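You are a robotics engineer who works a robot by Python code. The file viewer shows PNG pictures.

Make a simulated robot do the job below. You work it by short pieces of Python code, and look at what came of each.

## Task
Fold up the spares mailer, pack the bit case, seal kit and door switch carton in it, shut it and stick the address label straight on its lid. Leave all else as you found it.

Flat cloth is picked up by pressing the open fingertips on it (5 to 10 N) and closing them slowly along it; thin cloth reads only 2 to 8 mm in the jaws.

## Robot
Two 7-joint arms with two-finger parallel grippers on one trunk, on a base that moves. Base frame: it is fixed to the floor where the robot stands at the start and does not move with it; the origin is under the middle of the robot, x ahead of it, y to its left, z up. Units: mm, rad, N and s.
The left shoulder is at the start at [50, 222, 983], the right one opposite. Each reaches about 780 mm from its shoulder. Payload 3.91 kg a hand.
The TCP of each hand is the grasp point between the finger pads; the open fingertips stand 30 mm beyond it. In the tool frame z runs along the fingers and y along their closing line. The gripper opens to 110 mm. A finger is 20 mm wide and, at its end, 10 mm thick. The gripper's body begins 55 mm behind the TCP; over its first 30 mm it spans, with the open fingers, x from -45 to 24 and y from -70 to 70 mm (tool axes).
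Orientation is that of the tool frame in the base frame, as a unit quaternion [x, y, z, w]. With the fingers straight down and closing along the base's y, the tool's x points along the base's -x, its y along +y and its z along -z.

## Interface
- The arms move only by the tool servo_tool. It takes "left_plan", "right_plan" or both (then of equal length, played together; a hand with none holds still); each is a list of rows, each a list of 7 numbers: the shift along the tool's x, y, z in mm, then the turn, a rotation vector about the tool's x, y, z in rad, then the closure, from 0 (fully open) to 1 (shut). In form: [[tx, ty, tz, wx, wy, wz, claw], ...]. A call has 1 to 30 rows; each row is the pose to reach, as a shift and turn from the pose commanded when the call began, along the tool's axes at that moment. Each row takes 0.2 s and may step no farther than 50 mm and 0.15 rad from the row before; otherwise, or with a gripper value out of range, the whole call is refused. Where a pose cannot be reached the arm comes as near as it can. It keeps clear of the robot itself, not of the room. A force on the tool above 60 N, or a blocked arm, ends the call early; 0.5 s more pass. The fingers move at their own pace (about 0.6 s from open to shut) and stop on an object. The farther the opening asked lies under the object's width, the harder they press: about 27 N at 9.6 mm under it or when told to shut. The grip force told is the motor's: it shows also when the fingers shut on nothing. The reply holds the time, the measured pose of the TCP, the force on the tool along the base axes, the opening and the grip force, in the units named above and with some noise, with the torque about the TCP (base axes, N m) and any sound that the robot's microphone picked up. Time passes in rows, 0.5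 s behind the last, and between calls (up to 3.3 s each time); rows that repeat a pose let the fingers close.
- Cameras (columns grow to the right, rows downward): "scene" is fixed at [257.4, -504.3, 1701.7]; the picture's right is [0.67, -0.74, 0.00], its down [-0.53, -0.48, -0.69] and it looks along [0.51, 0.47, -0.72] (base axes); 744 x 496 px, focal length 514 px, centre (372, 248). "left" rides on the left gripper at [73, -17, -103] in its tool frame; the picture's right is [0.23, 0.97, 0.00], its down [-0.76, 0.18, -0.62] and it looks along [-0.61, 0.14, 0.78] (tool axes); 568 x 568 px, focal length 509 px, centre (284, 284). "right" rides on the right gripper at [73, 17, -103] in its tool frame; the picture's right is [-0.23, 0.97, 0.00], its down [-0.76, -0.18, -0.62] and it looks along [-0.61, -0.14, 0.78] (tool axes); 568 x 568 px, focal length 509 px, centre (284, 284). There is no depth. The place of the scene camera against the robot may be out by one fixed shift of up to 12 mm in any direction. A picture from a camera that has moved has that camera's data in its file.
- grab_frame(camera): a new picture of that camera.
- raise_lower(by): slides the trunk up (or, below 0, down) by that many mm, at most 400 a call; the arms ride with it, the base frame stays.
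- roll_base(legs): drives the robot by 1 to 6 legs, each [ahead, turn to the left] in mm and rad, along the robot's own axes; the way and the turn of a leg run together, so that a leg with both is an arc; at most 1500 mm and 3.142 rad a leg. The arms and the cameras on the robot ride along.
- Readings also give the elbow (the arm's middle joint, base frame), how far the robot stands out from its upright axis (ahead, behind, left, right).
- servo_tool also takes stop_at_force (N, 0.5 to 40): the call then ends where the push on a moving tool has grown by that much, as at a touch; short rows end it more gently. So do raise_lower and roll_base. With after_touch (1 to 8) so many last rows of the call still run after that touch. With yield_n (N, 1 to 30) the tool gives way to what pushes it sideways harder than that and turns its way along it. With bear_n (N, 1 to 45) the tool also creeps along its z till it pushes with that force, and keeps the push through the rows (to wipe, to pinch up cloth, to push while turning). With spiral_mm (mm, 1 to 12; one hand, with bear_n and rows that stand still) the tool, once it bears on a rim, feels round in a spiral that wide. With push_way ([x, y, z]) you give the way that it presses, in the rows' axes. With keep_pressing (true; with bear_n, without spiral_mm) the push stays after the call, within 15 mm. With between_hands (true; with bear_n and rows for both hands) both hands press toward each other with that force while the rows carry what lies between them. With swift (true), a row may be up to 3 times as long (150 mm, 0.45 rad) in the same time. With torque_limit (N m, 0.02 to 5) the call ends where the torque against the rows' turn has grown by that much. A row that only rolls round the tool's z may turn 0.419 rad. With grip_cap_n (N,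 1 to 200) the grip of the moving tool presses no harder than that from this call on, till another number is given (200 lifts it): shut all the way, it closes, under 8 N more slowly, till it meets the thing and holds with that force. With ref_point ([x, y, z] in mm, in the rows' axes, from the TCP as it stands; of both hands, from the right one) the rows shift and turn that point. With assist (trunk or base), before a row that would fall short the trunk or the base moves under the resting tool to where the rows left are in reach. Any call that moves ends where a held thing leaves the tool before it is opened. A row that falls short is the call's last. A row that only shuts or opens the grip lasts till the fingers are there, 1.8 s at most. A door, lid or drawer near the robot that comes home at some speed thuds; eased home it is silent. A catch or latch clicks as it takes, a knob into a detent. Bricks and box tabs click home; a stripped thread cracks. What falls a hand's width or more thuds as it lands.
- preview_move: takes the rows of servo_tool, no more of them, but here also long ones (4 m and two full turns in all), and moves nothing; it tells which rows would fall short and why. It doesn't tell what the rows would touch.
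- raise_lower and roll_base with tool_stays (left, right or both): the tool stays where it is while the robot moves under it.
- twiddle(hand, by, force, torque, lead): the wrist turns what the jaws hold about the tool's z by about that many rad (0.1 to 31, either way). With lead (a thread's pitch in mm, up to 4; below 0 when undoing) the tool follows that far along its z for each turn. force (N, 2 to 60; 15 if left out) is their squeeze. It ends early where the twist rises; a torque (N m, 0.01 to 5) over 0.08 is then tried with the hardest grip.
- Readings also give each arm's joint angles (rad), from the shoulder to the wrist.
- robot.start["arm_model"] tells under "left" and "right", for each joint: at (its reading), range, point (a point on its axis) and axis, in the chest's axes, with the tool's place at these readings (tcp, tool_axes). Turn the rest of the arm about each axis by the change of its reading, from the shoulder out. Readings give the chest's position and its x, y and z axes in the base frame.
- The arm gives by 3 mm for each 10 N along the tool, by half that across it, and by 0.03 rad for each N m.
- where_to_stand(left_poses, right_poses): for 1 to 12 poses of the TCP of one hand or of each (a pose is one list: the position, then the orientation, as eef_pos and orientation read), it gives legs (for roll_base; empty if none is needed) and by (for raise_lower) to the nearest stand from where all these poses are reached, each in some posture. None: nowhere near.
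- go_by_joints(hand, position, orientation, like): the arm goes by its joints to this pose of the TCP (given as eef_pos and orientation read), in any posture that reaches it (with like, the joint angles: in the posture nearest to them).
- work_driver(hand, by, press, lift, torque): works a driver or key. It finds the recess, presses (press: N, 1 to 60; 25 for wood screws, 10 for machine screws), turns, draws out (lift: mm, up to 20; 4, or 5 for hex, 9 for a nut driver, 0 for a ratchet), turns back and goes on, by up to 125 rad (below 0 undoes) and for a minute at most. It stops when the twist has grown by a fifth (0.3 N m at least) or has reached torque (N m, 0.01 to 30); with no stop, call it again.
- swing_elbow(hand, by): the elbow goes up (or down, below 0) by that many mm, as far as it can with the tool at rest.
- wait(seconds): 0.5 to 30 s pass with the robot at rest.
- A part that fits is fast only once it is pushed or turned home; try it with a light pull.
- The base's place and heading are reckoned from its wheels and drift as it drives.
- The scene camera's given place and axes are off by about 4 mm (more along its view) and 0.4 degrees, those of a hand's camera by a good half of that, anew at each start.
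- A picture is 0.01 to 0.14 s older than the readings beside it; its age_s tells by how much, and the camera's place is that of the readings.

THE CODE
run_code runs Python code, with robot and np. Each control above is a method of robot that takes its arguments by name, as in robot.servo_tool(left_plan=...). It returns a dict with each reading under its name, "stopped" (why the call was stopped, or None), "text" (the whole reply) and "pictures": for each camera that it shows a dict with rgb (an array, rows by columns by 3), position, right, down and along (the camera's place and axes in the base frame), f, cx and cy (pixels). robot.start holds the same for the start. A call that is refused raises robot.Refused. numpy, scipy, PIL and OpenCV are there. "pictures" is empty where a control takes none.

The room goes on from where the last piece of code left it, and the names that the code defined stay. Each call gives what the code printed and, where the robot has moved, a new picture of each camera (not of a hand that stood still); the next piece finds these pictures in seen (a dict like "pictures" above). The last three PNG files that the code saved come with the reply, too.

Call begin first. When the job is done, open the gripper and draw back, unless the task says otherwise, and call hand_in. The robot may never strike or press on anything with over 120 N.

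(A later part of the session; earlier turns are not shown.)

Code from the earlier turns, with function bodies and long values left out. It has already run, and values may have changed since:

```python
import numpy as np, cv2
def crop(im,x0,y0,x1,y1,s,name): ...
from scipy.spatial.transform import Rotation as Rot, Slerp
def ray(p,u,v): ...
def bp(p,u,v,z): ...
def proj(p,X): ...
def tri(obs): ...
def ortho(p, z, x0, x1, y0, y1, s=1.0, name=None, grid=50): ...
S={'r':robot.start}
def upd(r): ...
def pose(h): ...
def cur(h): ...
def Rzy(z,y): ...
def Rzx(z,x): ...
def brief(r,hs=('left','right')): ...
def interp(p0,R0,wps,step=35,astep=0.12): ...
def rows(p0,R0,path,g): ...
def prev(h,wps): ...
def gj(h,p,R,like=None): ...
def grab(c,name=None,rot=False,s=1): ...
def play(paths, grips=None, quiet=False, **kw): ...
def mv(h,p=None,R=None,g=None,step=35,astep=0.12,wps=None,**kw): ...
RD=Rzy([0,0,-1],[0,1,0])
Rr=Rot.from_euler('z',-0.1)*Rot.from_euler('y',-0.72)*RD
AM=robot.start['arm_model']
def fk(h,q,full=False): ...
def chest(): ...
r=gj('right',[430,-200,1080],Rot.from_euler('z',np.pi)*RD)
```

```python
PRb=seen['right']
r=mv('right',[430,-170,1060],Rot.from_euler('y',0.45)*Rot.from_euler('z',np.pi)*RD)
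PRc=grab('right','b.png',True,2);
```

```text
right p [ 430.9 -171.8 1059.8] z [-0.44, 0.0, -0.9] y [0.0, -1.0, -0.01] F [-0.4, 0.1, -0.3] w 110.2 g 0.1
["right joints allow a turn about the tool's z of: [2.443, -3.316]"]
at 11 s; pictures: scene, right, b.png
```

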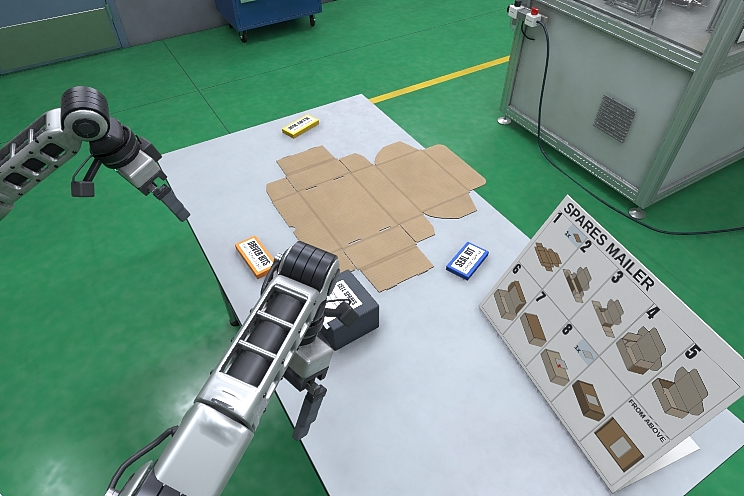

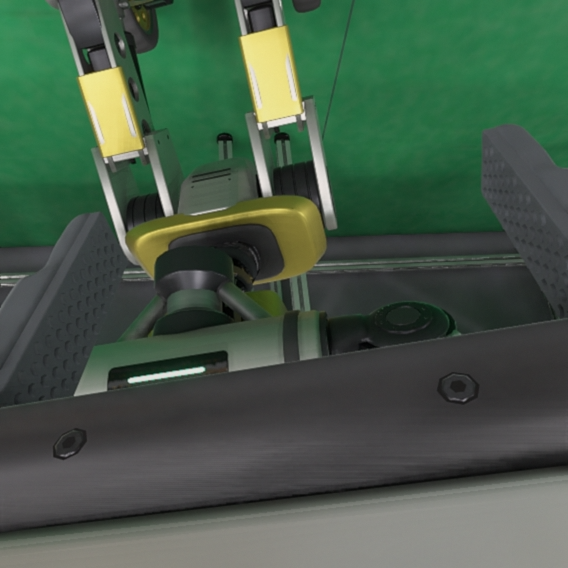

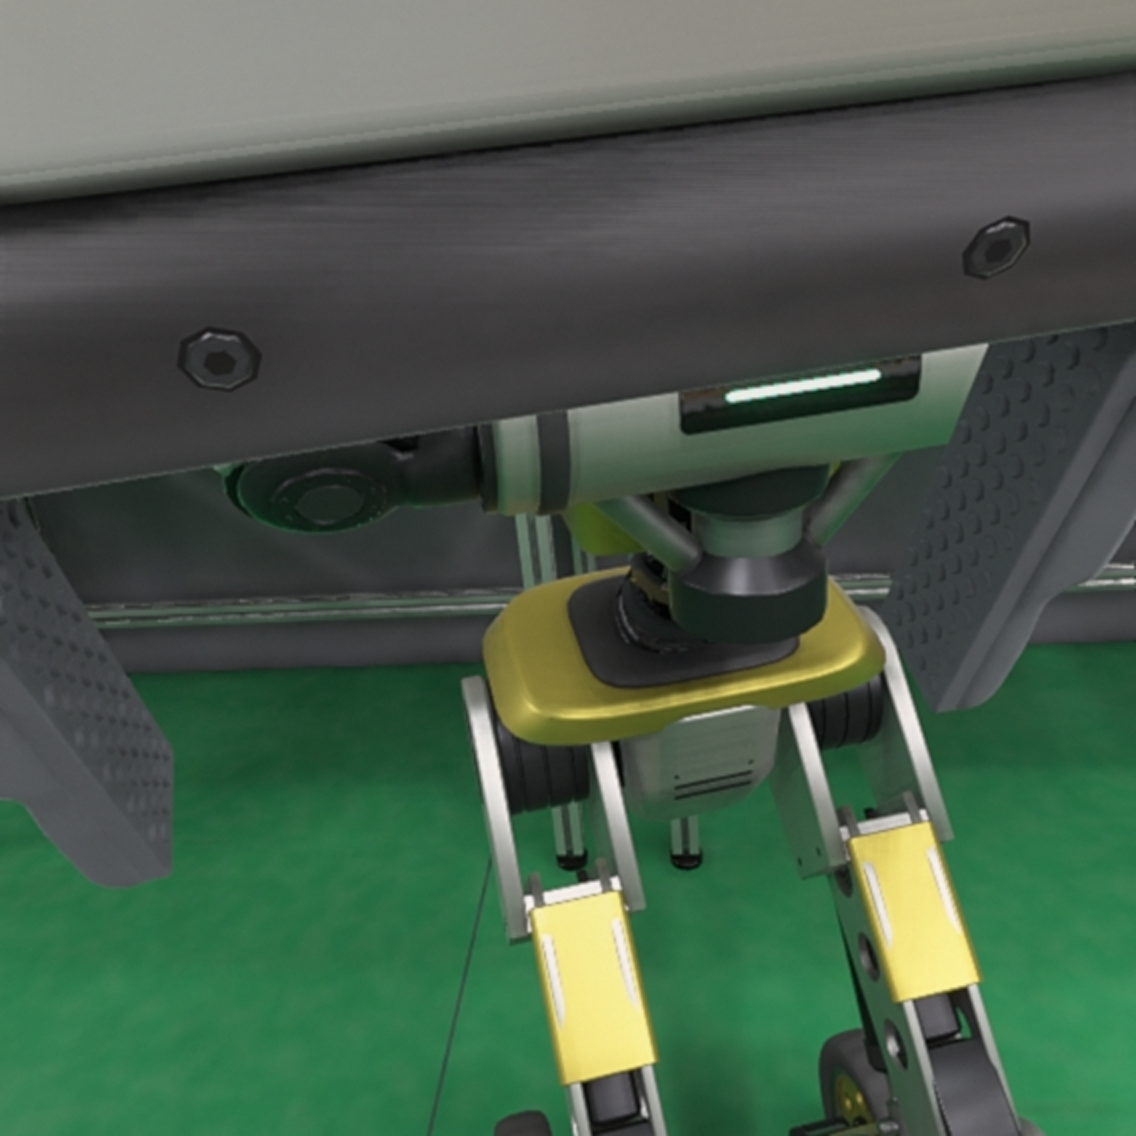

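```python
from scipy.optimize import least_squares
def _rod(a,t):
    K=np.array([[0,-a[2],a[1]],[a[2],0,-a[0]],[-a[1],a[0],0]]);return np.eye(3)+np.sin(t)*K+(1-np.cos(t))*K@K
_M={h:dict(ax=[np.array(a)/np.linalg.norm(a) for a in AM[h]['axis']],pt=np.array(AM[h]['point']),at=np.array(AM[h]['at']),tcp=np.array(AM[h]['tcp']),T=np.array(AM[h]['tool_axes']).T,lo=np.array(AM[h]['range'])[:,0],hi=np.array(AM[h]['range'])[:,1]) for h in AM}
def fk(h,q,full=False):
    m=_M[h]; Rm=np.eye(3); t=np.zeros(3); pts=[];axs=[]
    for i in range(7):
        a=m['ax'][i];p=m['pt'][i]
        pts.append(Rm@p+t);axs.append(Rm@a)
        Ri=_rod(a,q[i]-m['at'][i])
        t=Rm@(p-Ri@p)+t; Rm=Rm@Ri
    P=Rm@m['tcp']+t; R=Rm@m['T']
    return (P,R,np.array(pts),np.array(axs)) if full else (P,R)
def ik1(h,Pc,Rc,q,it=60,null=0.0):
    m=_M[h];q=np.array(q,float);mid=(m['lo']+m['hi'])/2;half=(m['hi']-m['lo'])/2
    for k in range(it):
        P,R,pts,axs=fk(h,q,True)
        e=np.r_[(Pc-P)/300,Rot.from_matrix(Rc@R.T).as_rotvec()]
        J=np.r_[np.cross(axs,P-pts).T/300,axs.T]
        Jp=J.T@np.linalg.inv(J@J.T+1e-3*np.eye(6))
        dq=Jp@e
        if null and k<it-8:
            g=-np.exp(-(m['hi']-q)/0.25)+np.exp(-(q-m['lo'])/0.25)
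            dq+=null*(np.eye(7)-Jp@J)@g
        elif np.linalg.norm(e)<1e-3: break
        n=np.abs(dq).max()
        if n>0.4:dq*=0.4/n
        q=np.clip(q+dq,m['lo'],m['hi'])
    P,R=fk(h,q);err=np.linalg.norm(Pc-P)+300*np.linalg.norm(Rot.from_matrix(Rc@R.T).as_rotvec())
    return q,err
def marg(h,q):
    m=_M[h];return float(np.min(np.minimum(q-m['lo'],m['hi']-q)))
rng=np.random.default_rng(0)
def iks(h,p,R,n=24,ch=None,show=True):
    c,A=ch or chest();Pc=A.T@(np.array(p,float)-c);Rc=A.T@R.as_matrix();m=_M[h];out=[]
    for i in range(n):
        q,err=ik1(h,Pc,Rc,rng.uniform(m['lo'],m['hi']),70,0.3)
        if err<2 and not any(np.abs(q-o[0]).max()<0.5 for o in out):
            out.append((q,marg(h,q),A@fk(h,q,True)[2][3]+c))
    out.sort(key=lambda o:-o[1])
    if show:
        for q,mg,el in out: print(h,np.round(q,2).tolist(),round(mg,2),el)
    return out
iks('left',[350,300,1000],RD);iks('right',[350,-250,1000],RD);
print(tri([(PRb,270,122),(PRc,262,-22)]))
print(bp(PRc,235,205,720),bp(PRc,235,205,680),bp(PRc,195,250,830),bp(PRc,195,250,860))
```

```text
left [-0.26, 2.17, 0.66, 1.91, 2.23, -1.66, 0.65] 0.35 [ 112.7  460.  1152.4]
left [-0.27, 2.17, 0.67, 1.91, -0.91, 1.66, -2.49] 0.34 [ 113.6  460.8 1150.8]
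left [2.47, 1.12, -1.93, 1.91, 2.08, -1.88, 0.8] 0.13 [ 147.9  482.  1093.3]
left [2.47, 1.12, -1.93, 1.91, -1.06, 1.88, -2.34] 0.13 [ 148.2  482.  1092.9]
right [-0.4, 2.24, 0.85, 1.94, 2.27, -1.63, 0.81] 0.32 [ 140.5 -446.2 1159.7]
right [2.43, 1.0, -1.89, 1.94, -1.0, 1.8, -2.21] 0.2 [ 171.2 -463.1 1113.1]
right [2.43, 1.0, -1.89, 1.94, 2.14, -1.8, 0.93] 0.2 [ 171.3 -463.2 1112.9]
(array([ 395.9, -177. ,  894.2]), [8.3, 8.3])
[-11.2 -42.8 720. ] [-66.5 -28.1 680. ] [ 73.1 -16.3 830. ] [121.7 -34.2 860. ]
at 11 s; pictures: none, as the robot has not moved
```

```python
mv('left',[360,330,1050],RD)
Ru=Rot.from_euler('z',-0.45)*Rot.from_euler('y',-0.6)*RD
mv('left',[380,380,760],Ru)
print(S['r']['left_joint angles'],S['r']['left_elbow'])
PLu=grab('left','a.png',True,2);
```

```text
left p [ 361.7  327.4 1049.3] z [0.0, -0.01, -1.0] y [-0.01, 1.0, -0.01] F [0.4, -0.1, 0.1] w 110.0 g 0.0
["left joints allow a turn about the tool's z of: [3.665, -2.618]"]
left p [381.5 377.5 758.9] z [0.51, -0.24, -0.82] y [0.43, 0.9, -0.0] F [-0.2, -0.3, -0.1] w 110.0 g 0.1
["left joints allow a turn about the tool's z of: [2.793, -3.491]"]
[-0.581, 1.183, 0.546, 2.138, 1.33, -1.087, -0.115] [7.2, 501.3, 887.9]
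at 15 s; pictures: scene, left, a.png
```

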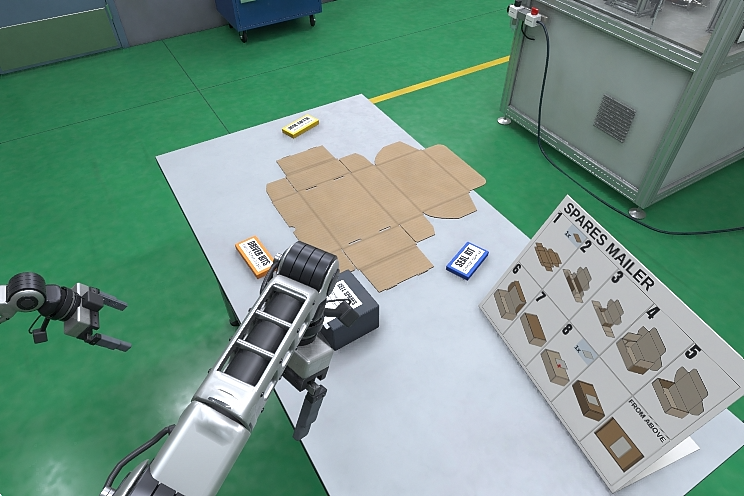

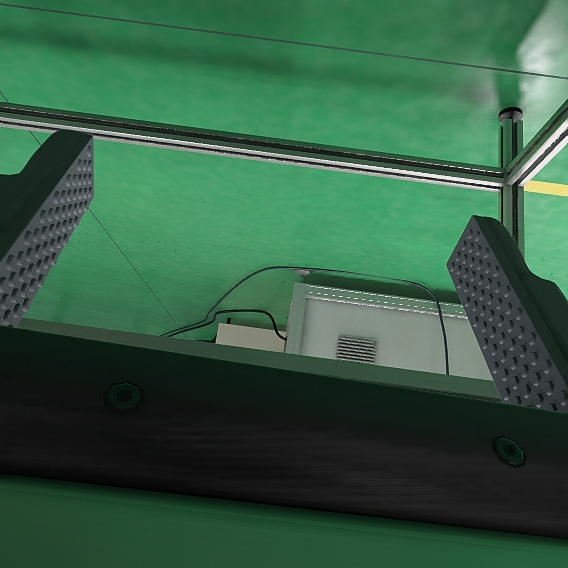

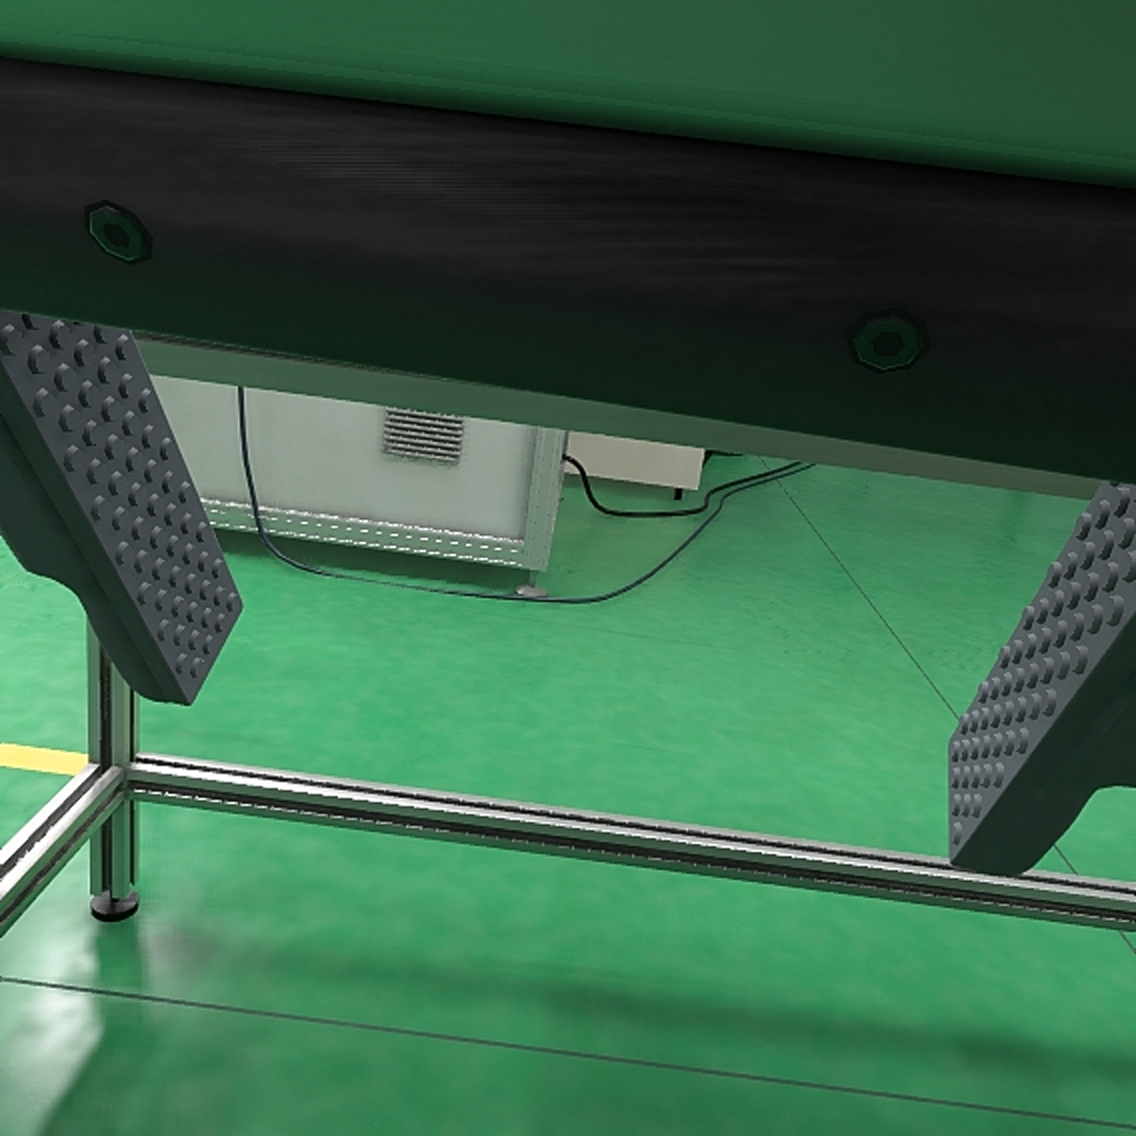

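```python
mv('left',[330,330,1000],RD)
r=upd(robot.raise_lower(by=120)); CMD={'left':None,'right':None}; brief(r); print(r['chest position'],r['robot x, y, heading'])
mv('right',[330,-300,1150],Rot.from_euler('z',np.pi)*RD)
o=iks('right',[330,-300,1100],RD); print(S['r']['left_joint angles'])
```

```text
left p [331.3 328.2 998.3] z [0.0, -0.01, -1.0] y [-0.01, 1.0, -0.01] F [0.6, -0.4, 0.1] w 110.0 g 0.1
["left joints allow a turn about the tool's z of: [3.665, -2.618]"]
left p [ 331.3  326.5 1118.9] z [0.0, -0.01, -1.0] y [-0.01, 1.0, -0.01] F [0.5, -0.1, -0.9] w 110.0 g 0.0
right p [ 430.8 -172.8 1179.1] z [-0.43, 0.0, -0.9] y [-0.0, -1.0, -0.0] F [0.5, 0.3, 0.5] w 110.2 g 0.1
[0.1, 0.1, 1103.3] [3.7, 3.4, 0.001]
right p [ 330.4 -297.2 1148.3] z [0.01, 0.0, -1.0] y [0.0, -1.0, -0.0] F [0.3, 0.5, -0.2] w 110.2 g 0.1
["right joints allow a turn about the tool's z of: [2.269, -3.84]"]
right [-0.19, 2.12, 0.59, 2.02, 2.21, -1.62, 0.68] 0.38 [  97.5 -468.9 1263.3]
right [-0.46, 1.99, 0.95, 2.02, -1.03, 1.78, -2.35] 0.23 [ 121.  -486.6 1220.5]
right [2.43, 1.2, -1.89, 2.02, 2.06, -1.88, 0.85] 0.13 [ 136.8 -492.  1194.5]
right [2.43, 1.2, -1.89, 2.02, -1.08, 1.88, -2.29] 0.13 [ 136.9 -492.  1194.5]
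[-0.356, 1.977, 0.864, 1.939, 2.119, -1.833, 0.693]
at 21 s; pictures: scene, right, left
```

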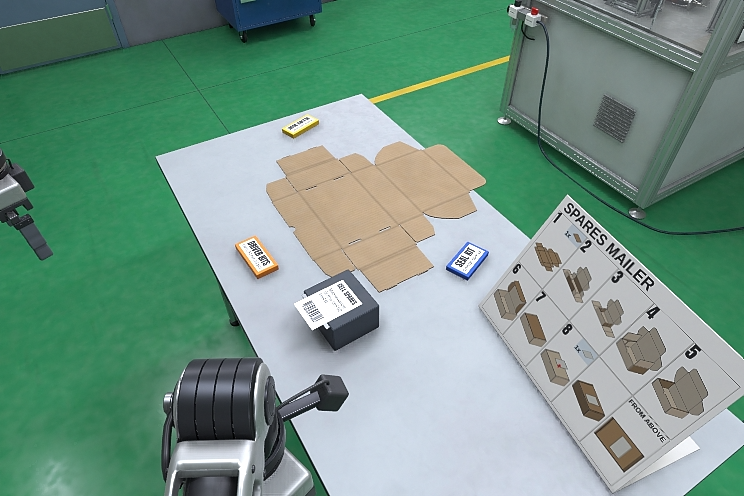

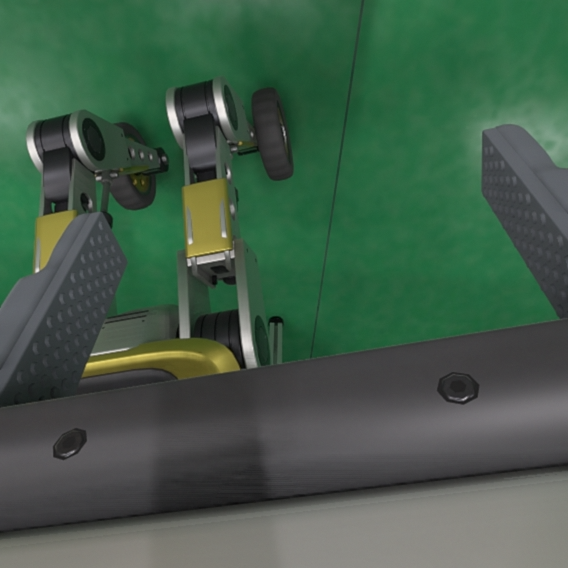

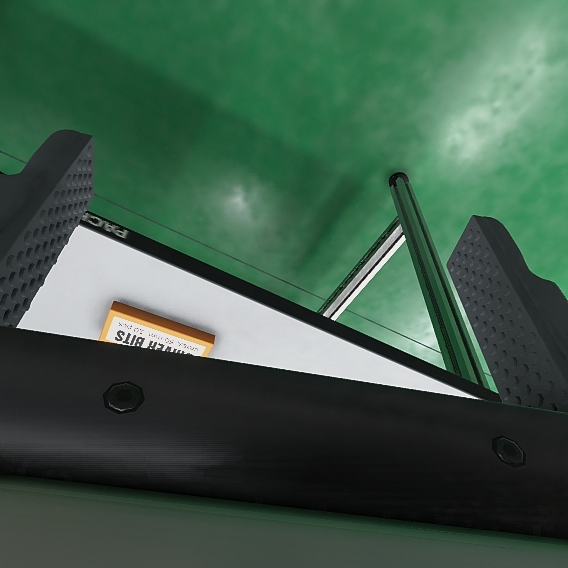

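```python
try:
    r=gj('right',[330,-300,1120],RD,like=o[0][0]); print(r['right_joint angles'])
except robot.Refused as e: print('refused',e)
r=upd(robot.roll_base(legs=[[0,1.218],[540,0],[0,-1.511]])); CMD={'left':None,'right':None}; brief(r); print(r['chest position'],r['robot x, y, heading'],r['stands out'])
```

```text
right p [ 329.8 -300.7 1121.1] z [0.0, -0.0, -1.0] y [0.0, 1.0, -0.0] F [-0.9, 1.0, 0.4] w 110.2 g 0.1
[-0.152, 2.168, 0.579, 1.974, 2.262, -1.646, 0.656]
left p [ 617.6  731.3 1119.4] z [0.0, -0.01, -1.0] y [0.3, 0.95, -0.01] F [-0.3, -0.5, 0.2] w 110.0 g 0.1
right p [ 421.3  134.9 1119.5] z [0.0, -0.0, -1.0] y [0.31, 0.95, 0.0] F [0.1, 0.5, 0.4] w 110.2 g 0.1
[200.9, 523.2, 1102.9] [198.8, 524.3, -0.32] [379.0, 293.0, 561.0, 537.0]
at 37 s; pictures: scene, right, left
```

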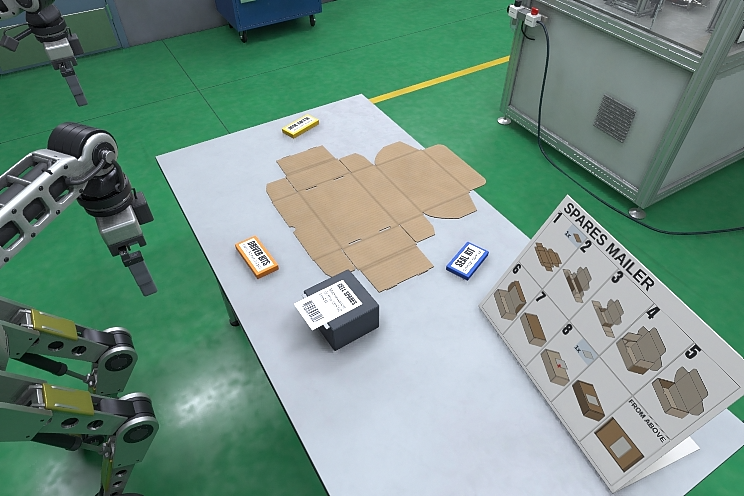

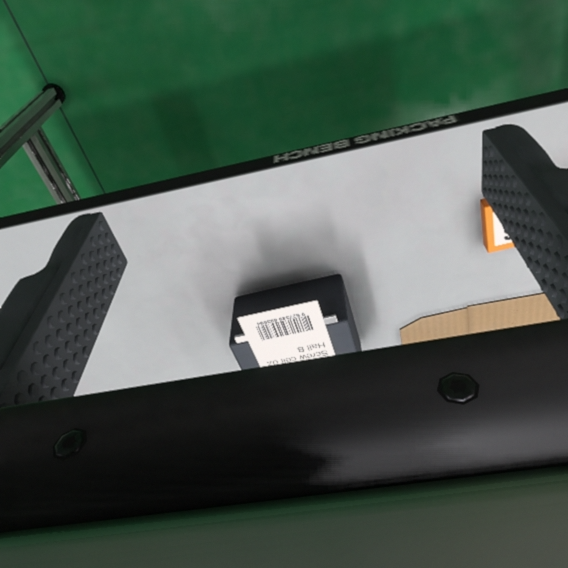

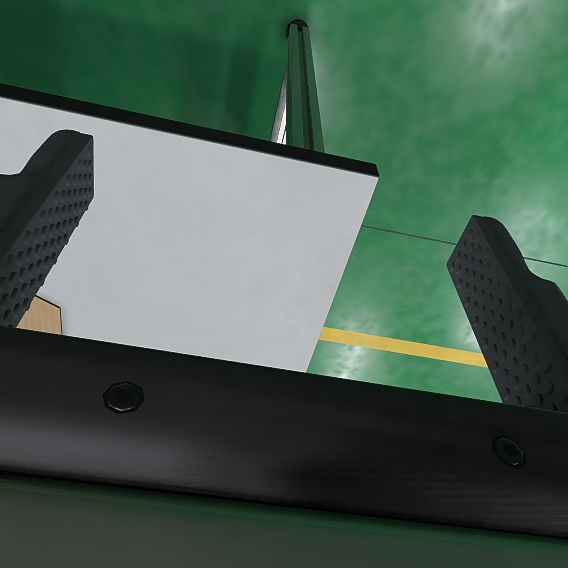

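```python
ZT=785
print(bp(seen['left'],379,177,ZT),bp(seen['left'],2,97,ZT),bp(seen['right'],566,98,ZT),bp(seen['right'],3,230,ZT))
r=upd(robot.roll_base(legs=[[0,0.025],[230,0]])); CMD={'left':None,'right':None}; brief(r); print(r['chest position'],r['robot x, y, heading'],r['stands out'])
```

```text
[770.1 806.3 785. ] [670.1 484.3 785. ] [607.1 302.3 785. ] [ 447.4 -215.2  785. ]
left p [ 834.7  677.2 1118. ] z [0.0, -0.01, -1.0] y [0.28, 0.96, -0.01] F [-0.4, -0.7, -0.8] w 110.0 g 0.1
right p [ 654.8   75.7 1119.3] z [0.0, -0.0, -1.0] y [0.28, 0.96, 0.0] F [0.3, 0.3, -0.7] w 110.2 g 0.1
[423.2, 457.0, 1103.4] [421.9, 461.1, -0.282] [380.0, 293.0, 560.0, 537.0]
at 40 s; pictures: scene, right, left
```

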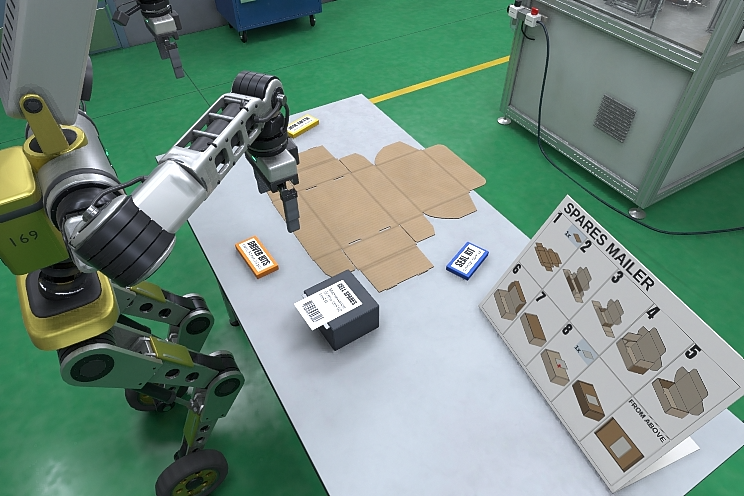

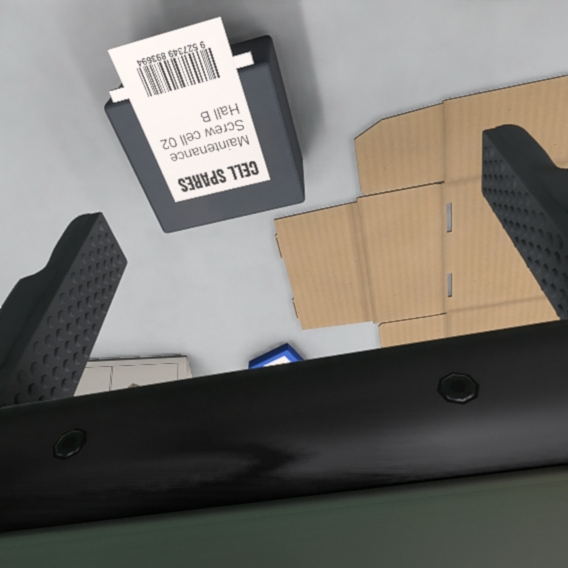

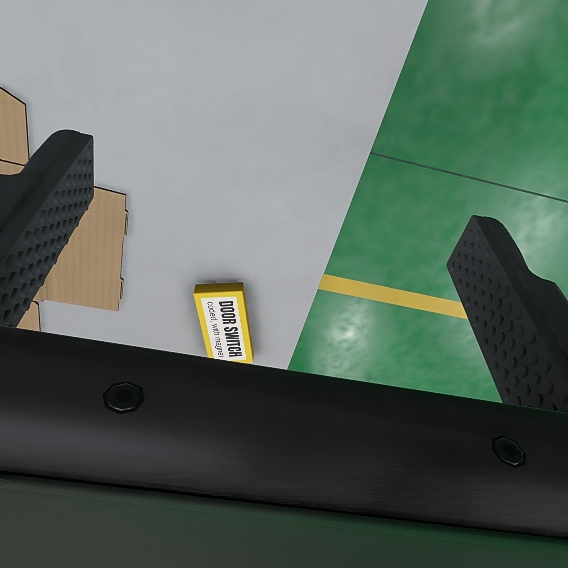

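```python
TH=-0.297; TO=np.array([620.,345.,0]); TR=Rot.from_euler('z',TH)
def W(a,b=None,z=None):
    v=np.array(a if b is None else [a,b,z],float); return TR.apply(v)+TO
def T(p): return TR.inv().apply(np.array(p,float)-TO)
def camT(p):
    q=dict(p); q['position']=T(p['position'])
    for k in('right','down','along'): q[k]=TR.inv().apply(np.array(p[k]))
    return q
def Rt(yaw=0,pitch=0,roll=0):
    # bench-frame tool orientation: down, tilted forward (towards -tool x) by pitch, then yawed
    return Rot.from_euler('z',yaw,degrees=True)*Rot.from_euler('y',-pitch,degrees=True)*Rot.from_euler('x',roll,degrees=True)*RD
def curT(h):
    p,R=cur(h); return T(p),TR.inv()*R
def poseT(h):
    p,R=pose(h); return T(p),TR.inv()*R
def brief(r,hs=('left','right')):
    for h in hs:
        R=(TR.inv()*Rot.from_quat(r[h+'_orientation'])).as_matrix(); p=T(r[h+'_eef_pos'])
        print(h,'p',p,'tip',p+30*R[:,2],'z',np.round(R[:,2],2).tolist(),'y',np.round(R[:,1],2).tolist(),'F',TR.inv().apply(r[h+'_contact_force']),'w',r[h+'_width'],'g',r[h+'_finger_force'],'q',np.round(r[h+'_joint angles'],1).tolist())
    if r['stopped']: print('STOPPED',r['stopped'])
    extra=[l for l in r['text'].split('\n') if not any(l.startswith(k) for k in ('t:','left_','right_','trunk travel','robot x','stands out','chest','left joints allow','right joints allow'))]
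    if extra: print(extra)
def toW(wps): return [(W(p),TR*R) for p,R in wps]
def m1(h,p=None,R=None,g=None,wps=None,**kw):
    p0,R0=curT(h)
    if wps is None: wps=[(p0 if p is None else p,R0 if R is None else R)]
    return mv(h,wps=toW(wps),g=g,**kw)
def m2(L,Rr,gl=None,gr=None,step=35,astep=0.12,**kw):
    g={}
    if gl is not None:g['left']=gl
    if gr is not None:g['right']=gr
    return play({'left':interp(*cur('left'),toW(L),step,astep),'right':interp(*cur('right'),toW(Rr),step,astep)},g,**kw)
def gT(c,name=None,s=1.5,rot=True): return camT(grab(c,name,rot and c!='scene',s))
PA=camT(seen['left']);PB=camT(seen['right'])
m2([([230,170,1130],Rt(0,-8))],[([230,-120,1130],Rt(0,-8))])
PL=gT('left');PR=gT('right')
ortho(PL,787,150,700,-350,350,1.6,'a.png');ortho(PR,787,150,700,-350,350,1.6,'b.png');
```

```text
left p [ 193.8  232.1 1126.7] tip [ 190.9  232.  1096.8] z [-0.1, -0.0, -1.0] y [-0.01, 1.0, -0.0] F [0.6 0.4 0.1] w 110.0 g 0.1 q [-0.7, 2.5, 1.0, 1.6, 2.3, -1.7, 0.8]
right p [ 228.8 -121.8 1131.7] tip [ 224.6 -121.8 1102. ] z [-0.14, -0.0, -0.99] y [0.0, 1.0, -0.0] F [ 0.6 -0.8 -0.4] w 110.2 g 0.1 q [-1.1, 2.6, 1.5, 1.4, 2.1, -2.0, 0.9]
['right hand out of reach, approached as far as the arm can: row 5 (row 5: joint 2 at its end (1 is at the shoulder); short by 5.0 mm and 0.0 rad)']
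at 42 s; pictures: scene, right, left, a.png, b.png
```

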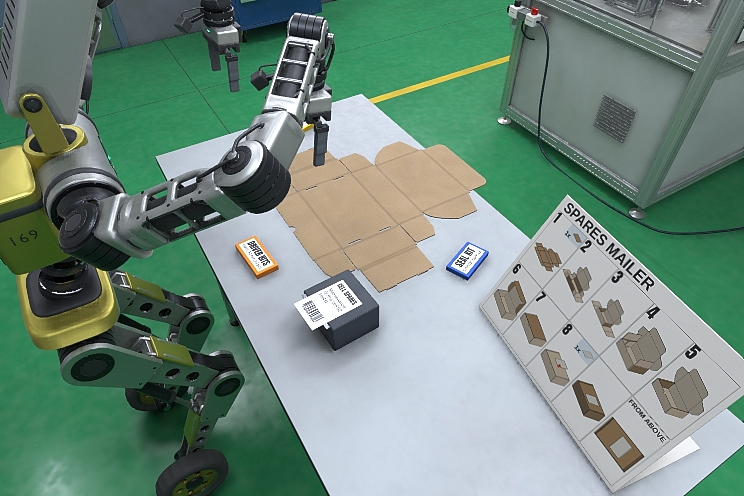

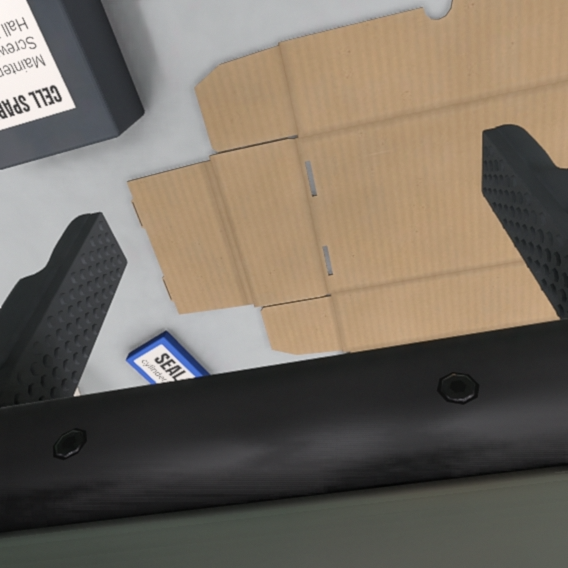

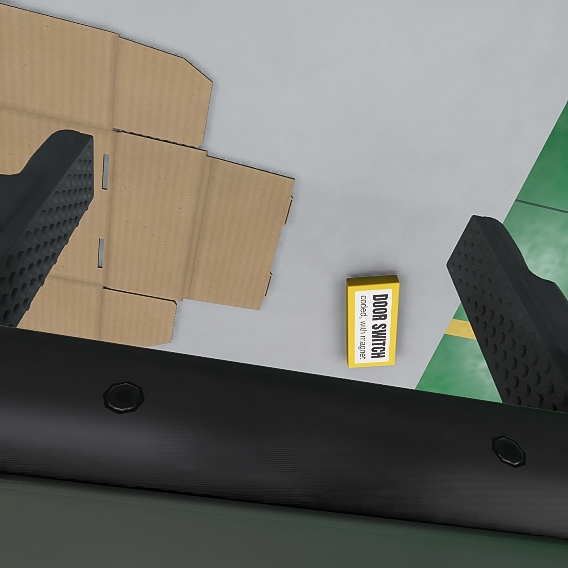

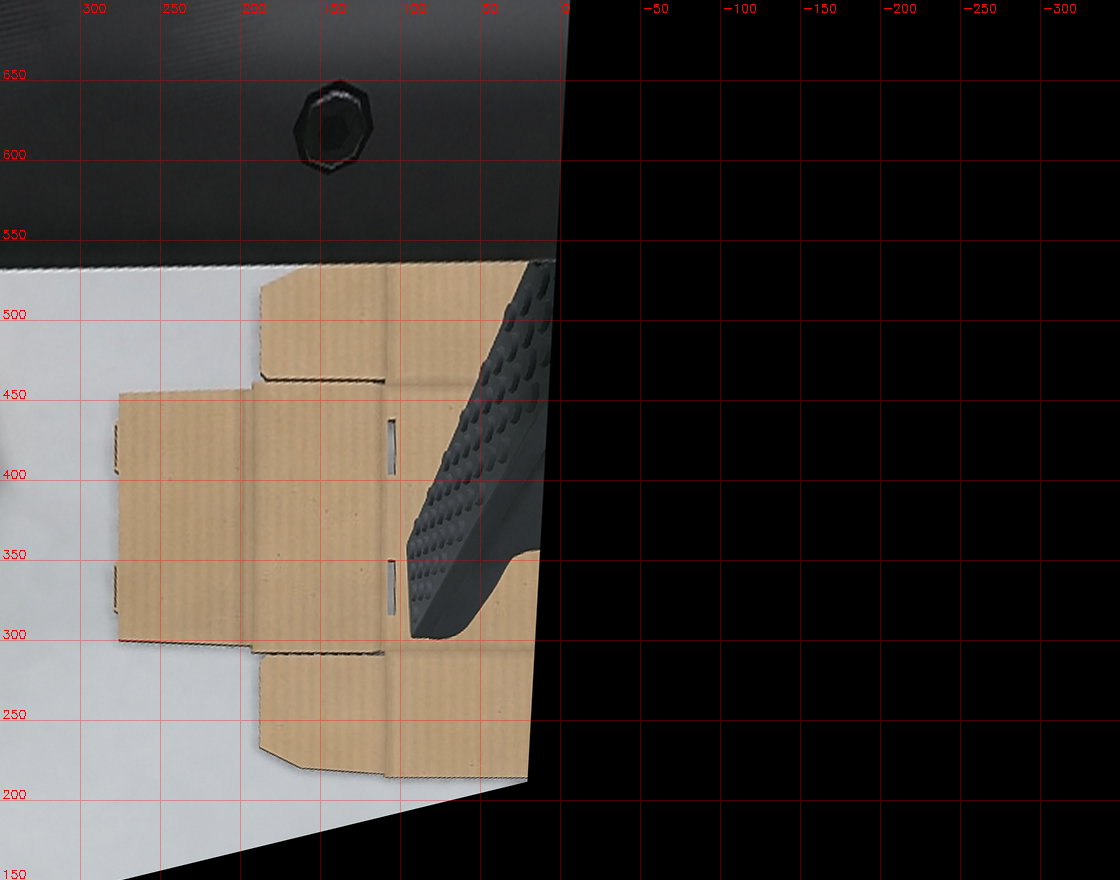

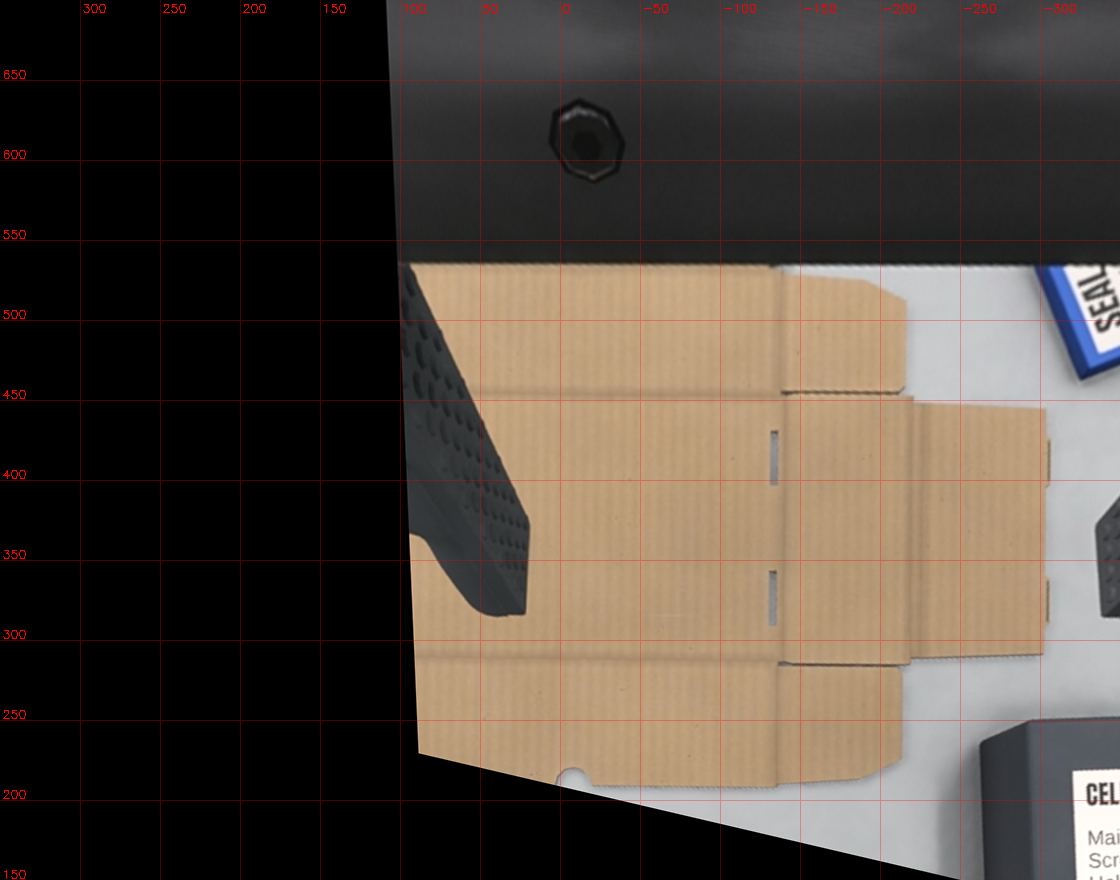

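```python
m2([([120,300,900],Rt(0))],[([60,-40,960],Rt(0))],gl=1.0)
PR=gT('right')
ortho(PR,803,20,220,-160,100,4,'b.png',grid=20);
m1('left',[120,300,835])
r=m1('left',[120,300,800],step=3,stop_at_force=4)
```

```text
left p [118.9 298.6 904.1] tip [118.9 298.5 874.1] z [0.0, -0.0, -1.0] y [0.01, 1.0, -0.0] F [-1.   0.4  0.8] w 0.0 g 13.9 q [-0.9, 2.1, 0.7, 2.2, 1.7, -1.2, 1.0]
right p [ 59.  -42.6 958.1] tip [ 59.1 -42.4 928.1] z [0.01, 0.01, -1.0] y [-0.0, 1.0, 0.01] F [ 0.2 -0.9  0. ] w 110.2 g 0.0 q [-1.0, 2.6, 1.2, 2.3, 1.9, -1.2, 1.6]
left p [118.9 300.1 837.6] tip [118.9 300.1 807.6] z [0.0, -0.0, -1.0] y [0.01, 1.0, -0.0] F [ 0.  -0.1  0.7] w 0.0 g 14.1 q [-1.0, 2.3, 0.5, 2.2, 1.6, -0.9, 1.1]
left p [120.3 300.2 829.6] tip [120.3 300.2 799.6] z [0.0, 0.0, -1.0] y [0.01, 1.0, 0.0] F [1.2 0.2 1.4] w 0.0 g 13.7 q [-1.0, 2.3, 0.5, 2.2, 1.6, -0.9, 1.1]
STOPPED stopped in row 5 (left hand): the force on the tool changed by as much as was asked; the commanded pose now lies on the row's line, as far along as the tool got
["stopped in row 5 (left hand): the force on the tool changed by as much as was asked; the commanded pose now lies on the row's line, as far along as the tool got"]
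at 47 s; pictures: scene, right, left, b.png
```

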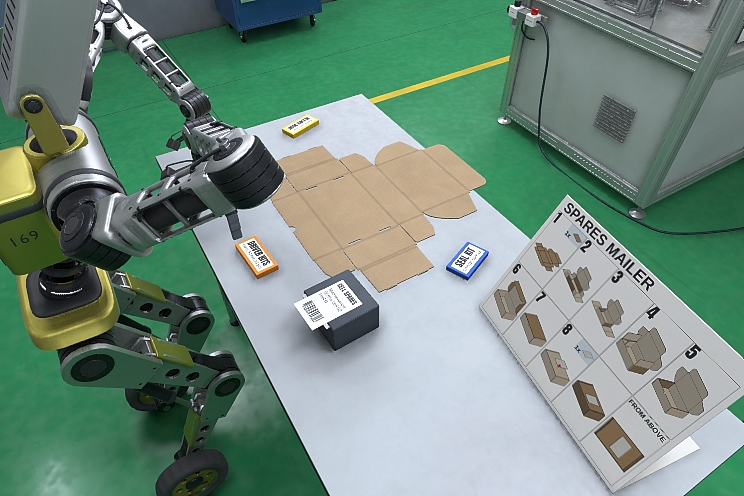

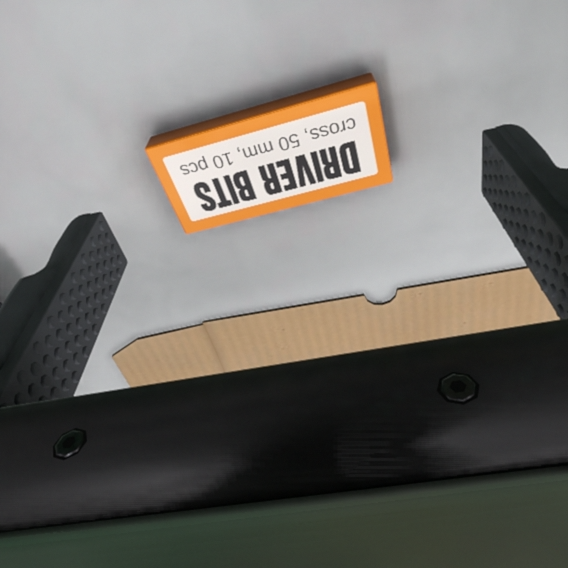

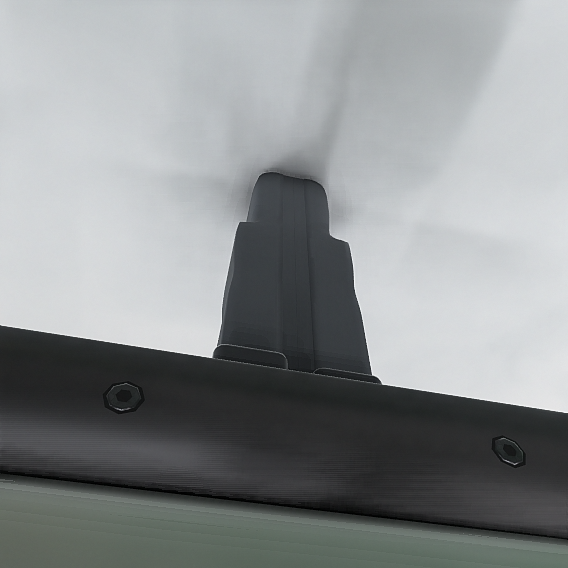

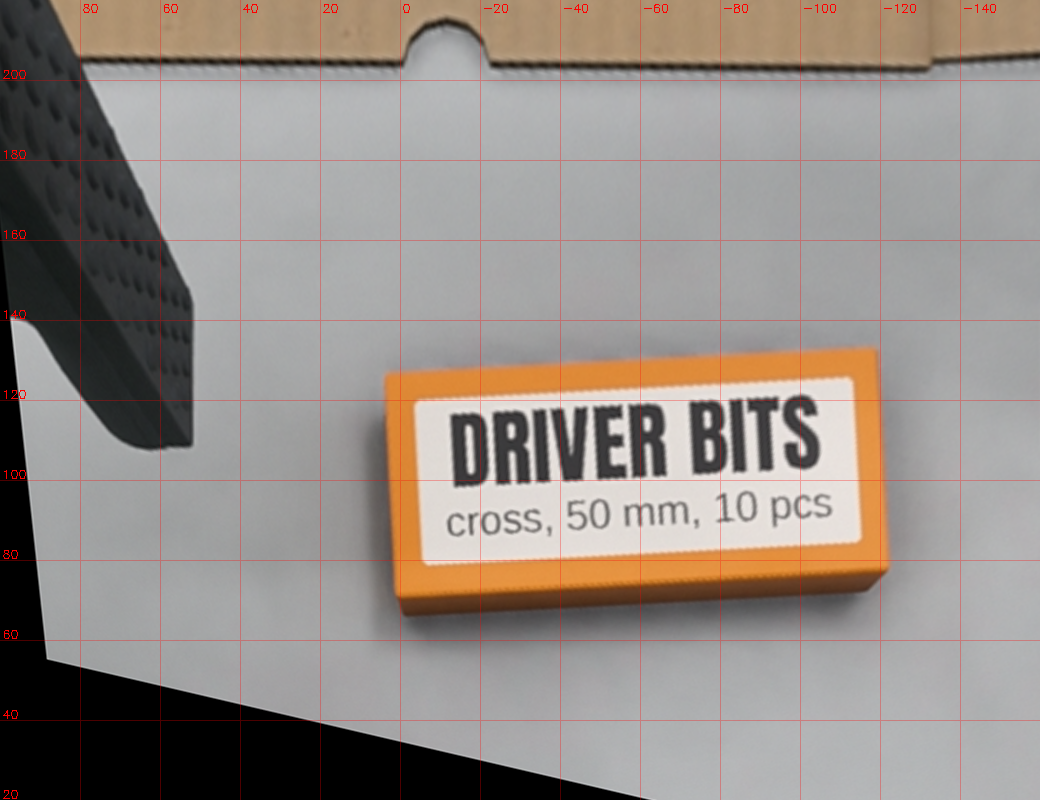

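```python
ZT=800
m1('left',[120,300,950])
for h,p,R in [('left',[190,150,835],Rt(0)),('left',[190,150,835],Rt(-90)),('left',[60,150,835],Rt(-90)),('right',[190,20,835],Rt(0)),('right',[190,20,835],Rt(90)),('right',[100,-60,835],Rt(90))]:
    print(h,p); iks(h,W(p),TR*R,n=30)
```

```text
left p [118.9 297.4 950. ] tip [118.9 297.3 920. ] z [0.0, -0.0, -1.0] y [0.01, 1.0, -0.0] F [-1.1 -1.1 -0.3] w 0.0 g 14.1 q [-0.6, 2.2, 0.6, 2.2, 1.9, -1.2, 0.9]
left [190, 150, 835]
left [1.54, 0.54, -1.79, 1.82, -1.66, 1.35, -1.86] 0.66 [ 827.4  713.3 1090.5]
left [1.12, 0.53, -1.29, 1.82, 1.21, -1.7, 1.2] 0.3 [805.3 717.  993.5]
left [190, 150, 835]
left [1.55, 0.54, -1.8, 1.82, 1.49, -1.34, -0.29] 0.67 [ 827.5  712.8 1092.7]
left [1.34, 0.56, -1.54, 1.82, -1.79, 1.52, 2.82] 0.18 [ 819.9  719.7 1042.8]
left [60, 150, 835]
left [1.54, 0.61, -1.86, 2.3, 1.34, -1.36, 0.14] 0.21 [ 822.7  733.3 1089.2]
left [1.78, 0.52, -2.1, 2.3, -1.73, 1.14, -2.95] 0.05 [ 824.8  710.3 1148. ]
right [190, 20, 835]
right [1.55, 0.35, -1.81, 1.71, 1.52, -1.33, 1.39] 0.67 [ 660.5   69.8 1093.6]
right [1.51, 0.36, -1.75, 1.71, -1.66, 1.38, -1.76] 0.63 [ 658.5   68.  1081.9]
right [190, 20, 835]
right [1.51, 0.36, -1.75, 1.71, 1.48, -1.38, -0.19] 0.63 [ 658.4   67.9 1081.5]
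right [1.24, 0.36, -1.43, 1.71, -1.87, 1.63, 2.9] 0.1 [ 644.5   70.5 1013.7]
right [100, -60, 835]
right [1.55, 0.67, -1.85, 2.2, 1.38, -1.35, -0.01] 0.31 [ 595.    -2.8 1092.1]
right [0.97, 0.66, -1.23, 2.2, -1.99, 1.79, 2.99] 0.01 [560.3  10.7 969.6]
at 48 s; pictures: scene, left
```

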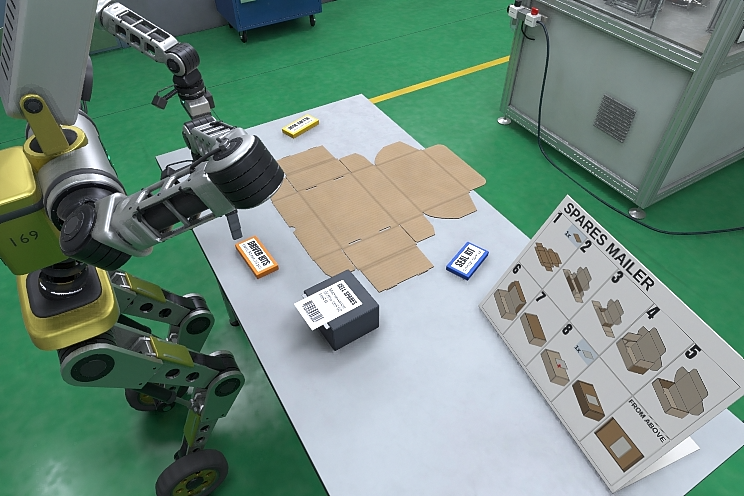

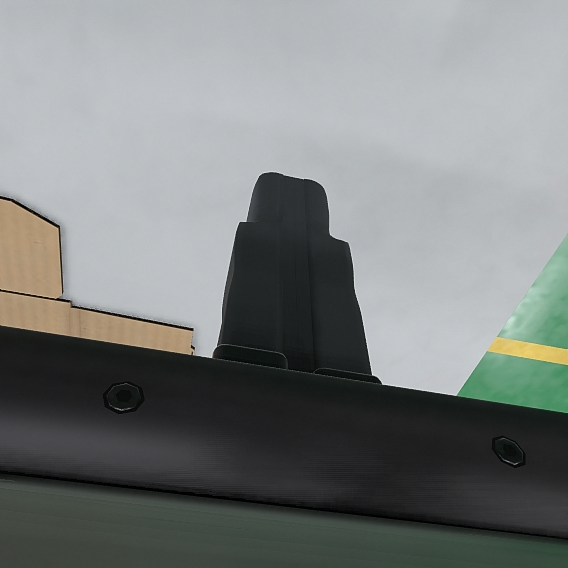

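```python
m2([([60,480,1080],Rt(-45))],[([60,-380,1080],Rt(45))])
QN=[1.9,0.9,-1.8,1.9,1.7,-1.6,0.3]
for h,p,R in [('left',[120,400,1030],Rt(-60)),('right',[120,-300,1030],Rt(60))]:
    c,A=chest(); q,err=ik1(h,A.T@(W(p)-c),A.T@(TR*R).as_matrix(),QN,60,0.1); print(np.round(q,2).tolist(),err)
    try: gj(h,W(p),TR*R,like=q)
    except robot.Refused as e: print('refused',e)
```

```text
left p [  59.3  476.6 1079.7] tip [  59.3  476.5 1049.7] z [0.0, -0.0, -1.0] y [0.7, 0.71, -0.0] F [-0.5  0.5  1. ] w 0.0 g 13.6 q [-1.2, 1.5, 1.7, 2.1, 1.8, -2.0, -0.3]
right p [  60.8 -320.7 1053.1] tip [  60.9 -320.4 1023.1] z [0.0, 0.01, -1.0] y [-0.6, 0.8, 0.01] F [ 0.5 -0.4  0.1] w 110.2 g 0.1 q [-0.1, 1.4, 0.6, 2.2, 1.8, -2.0, 0.0]
['right hand out of reach, approached as far as the arm can: row 10 (row 10: joint 1, 6 at its end (1 is at the shoulder); short by 34.0 mm and 0.07 rad)']
[2.01, 1.4, -1.75, 2.08, 1.76, -1.76, -0.36] 0.018567252970073417
left p [ 119.8  399.9 1030. ] tip [ 119.7  399.8 1000. ] z [-0.01, -0.0, -1.0] y [0.86, 0.51, -0.01] F [-1.6  0.2 -0.1] w 0.0 g 13.5 q [-1.2, 1.8, 1.5, 2.0, 1.8, -1.9, -0.4]
[2.12, 1.4, -1.75, 2.06, 1.82, -1.84, -0.35] 0.02401072914771861
right p [ 119.9 -300.4 1029.5] tip [ 119.8 -300.3  999.5] z [-0.0, 0.0, -1.0] y [-0.86, 0.51, 0.0] F [-0.2 -1.   0.9] w 110.2 g 0.0 q [2.0, 1.4, -1.6, 2.1, 1.8, -1.9, -0.3]
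at 61 s; pictures: scene, right, left
```

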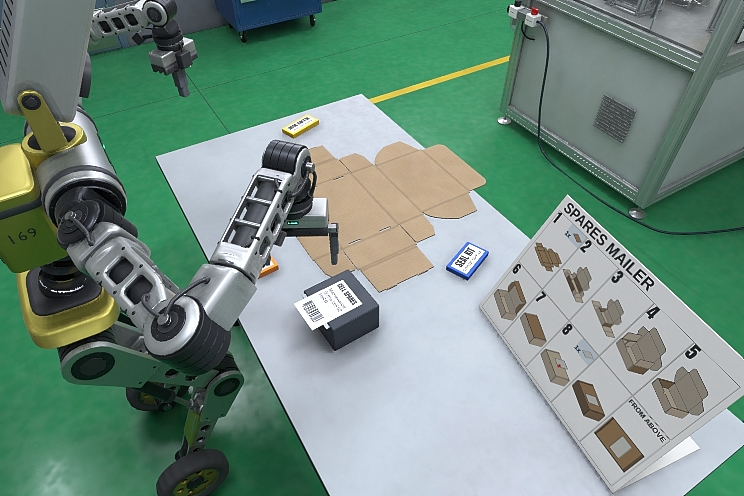

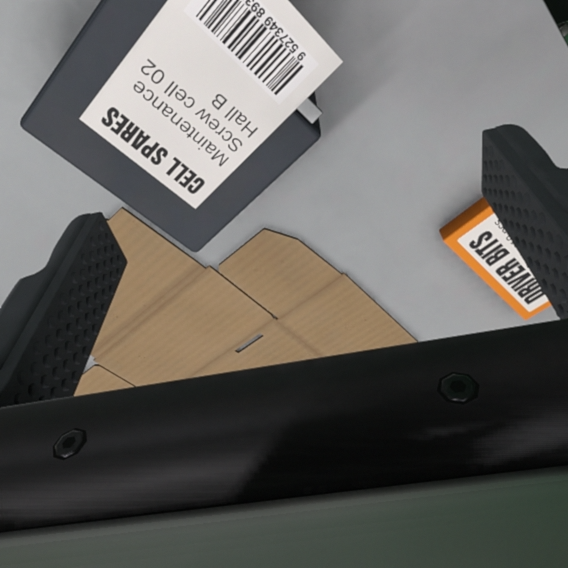

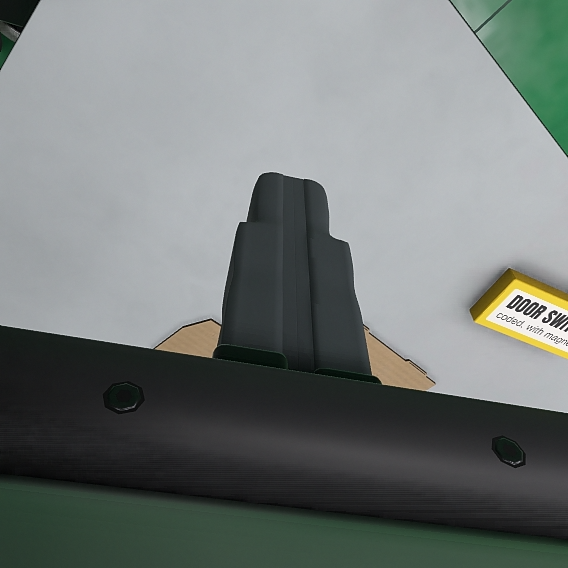

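```python
h,p,R='left',[190,200,1020],Rt(-60)
c,A=chest(); q,err=ik1(h,A.T@(W(p)-c),A.T@(TR*R).as_matrix(),QN,60,0.1); print(np.round(q,2).tolist(),err)
try: gj(h,W(p),TR*R,like=q)
except robot.Refused as e: print('refused',e)
for u,v in [(146,149),(375,82),(392,182),(187,234)]: print(bp(PR,u,v,818))
print(bp(PR,152,137,800),bp(PR,371,73,800))
```

```text
[2.01, 0.69, -1.79, 1.85, 1.91, -1.55, 0.06] 0.006875568487483328
left p [ 189.3  200.1 1018.7] tip [189.4 200.  988.7] z [0.0, -0.0, -1.0] y [0.87, 0.5, -0.0] F [-0.4 -0.  -0.6] w 0.0 g 13.4 q [2.0, 0.7, -1.7, 1.9, 1.9, -1.6, 0.1]
[  72.8 -116.   818. ]
[ 66.4  -0.9 818. ]
[119.1   1.8 818. ]
[ 125.1 -113.3  818. ]
[  73.8 -117.   800. ] [ 67.7  -0.4 800. ]
at 67 s; pictures: scene, left
```

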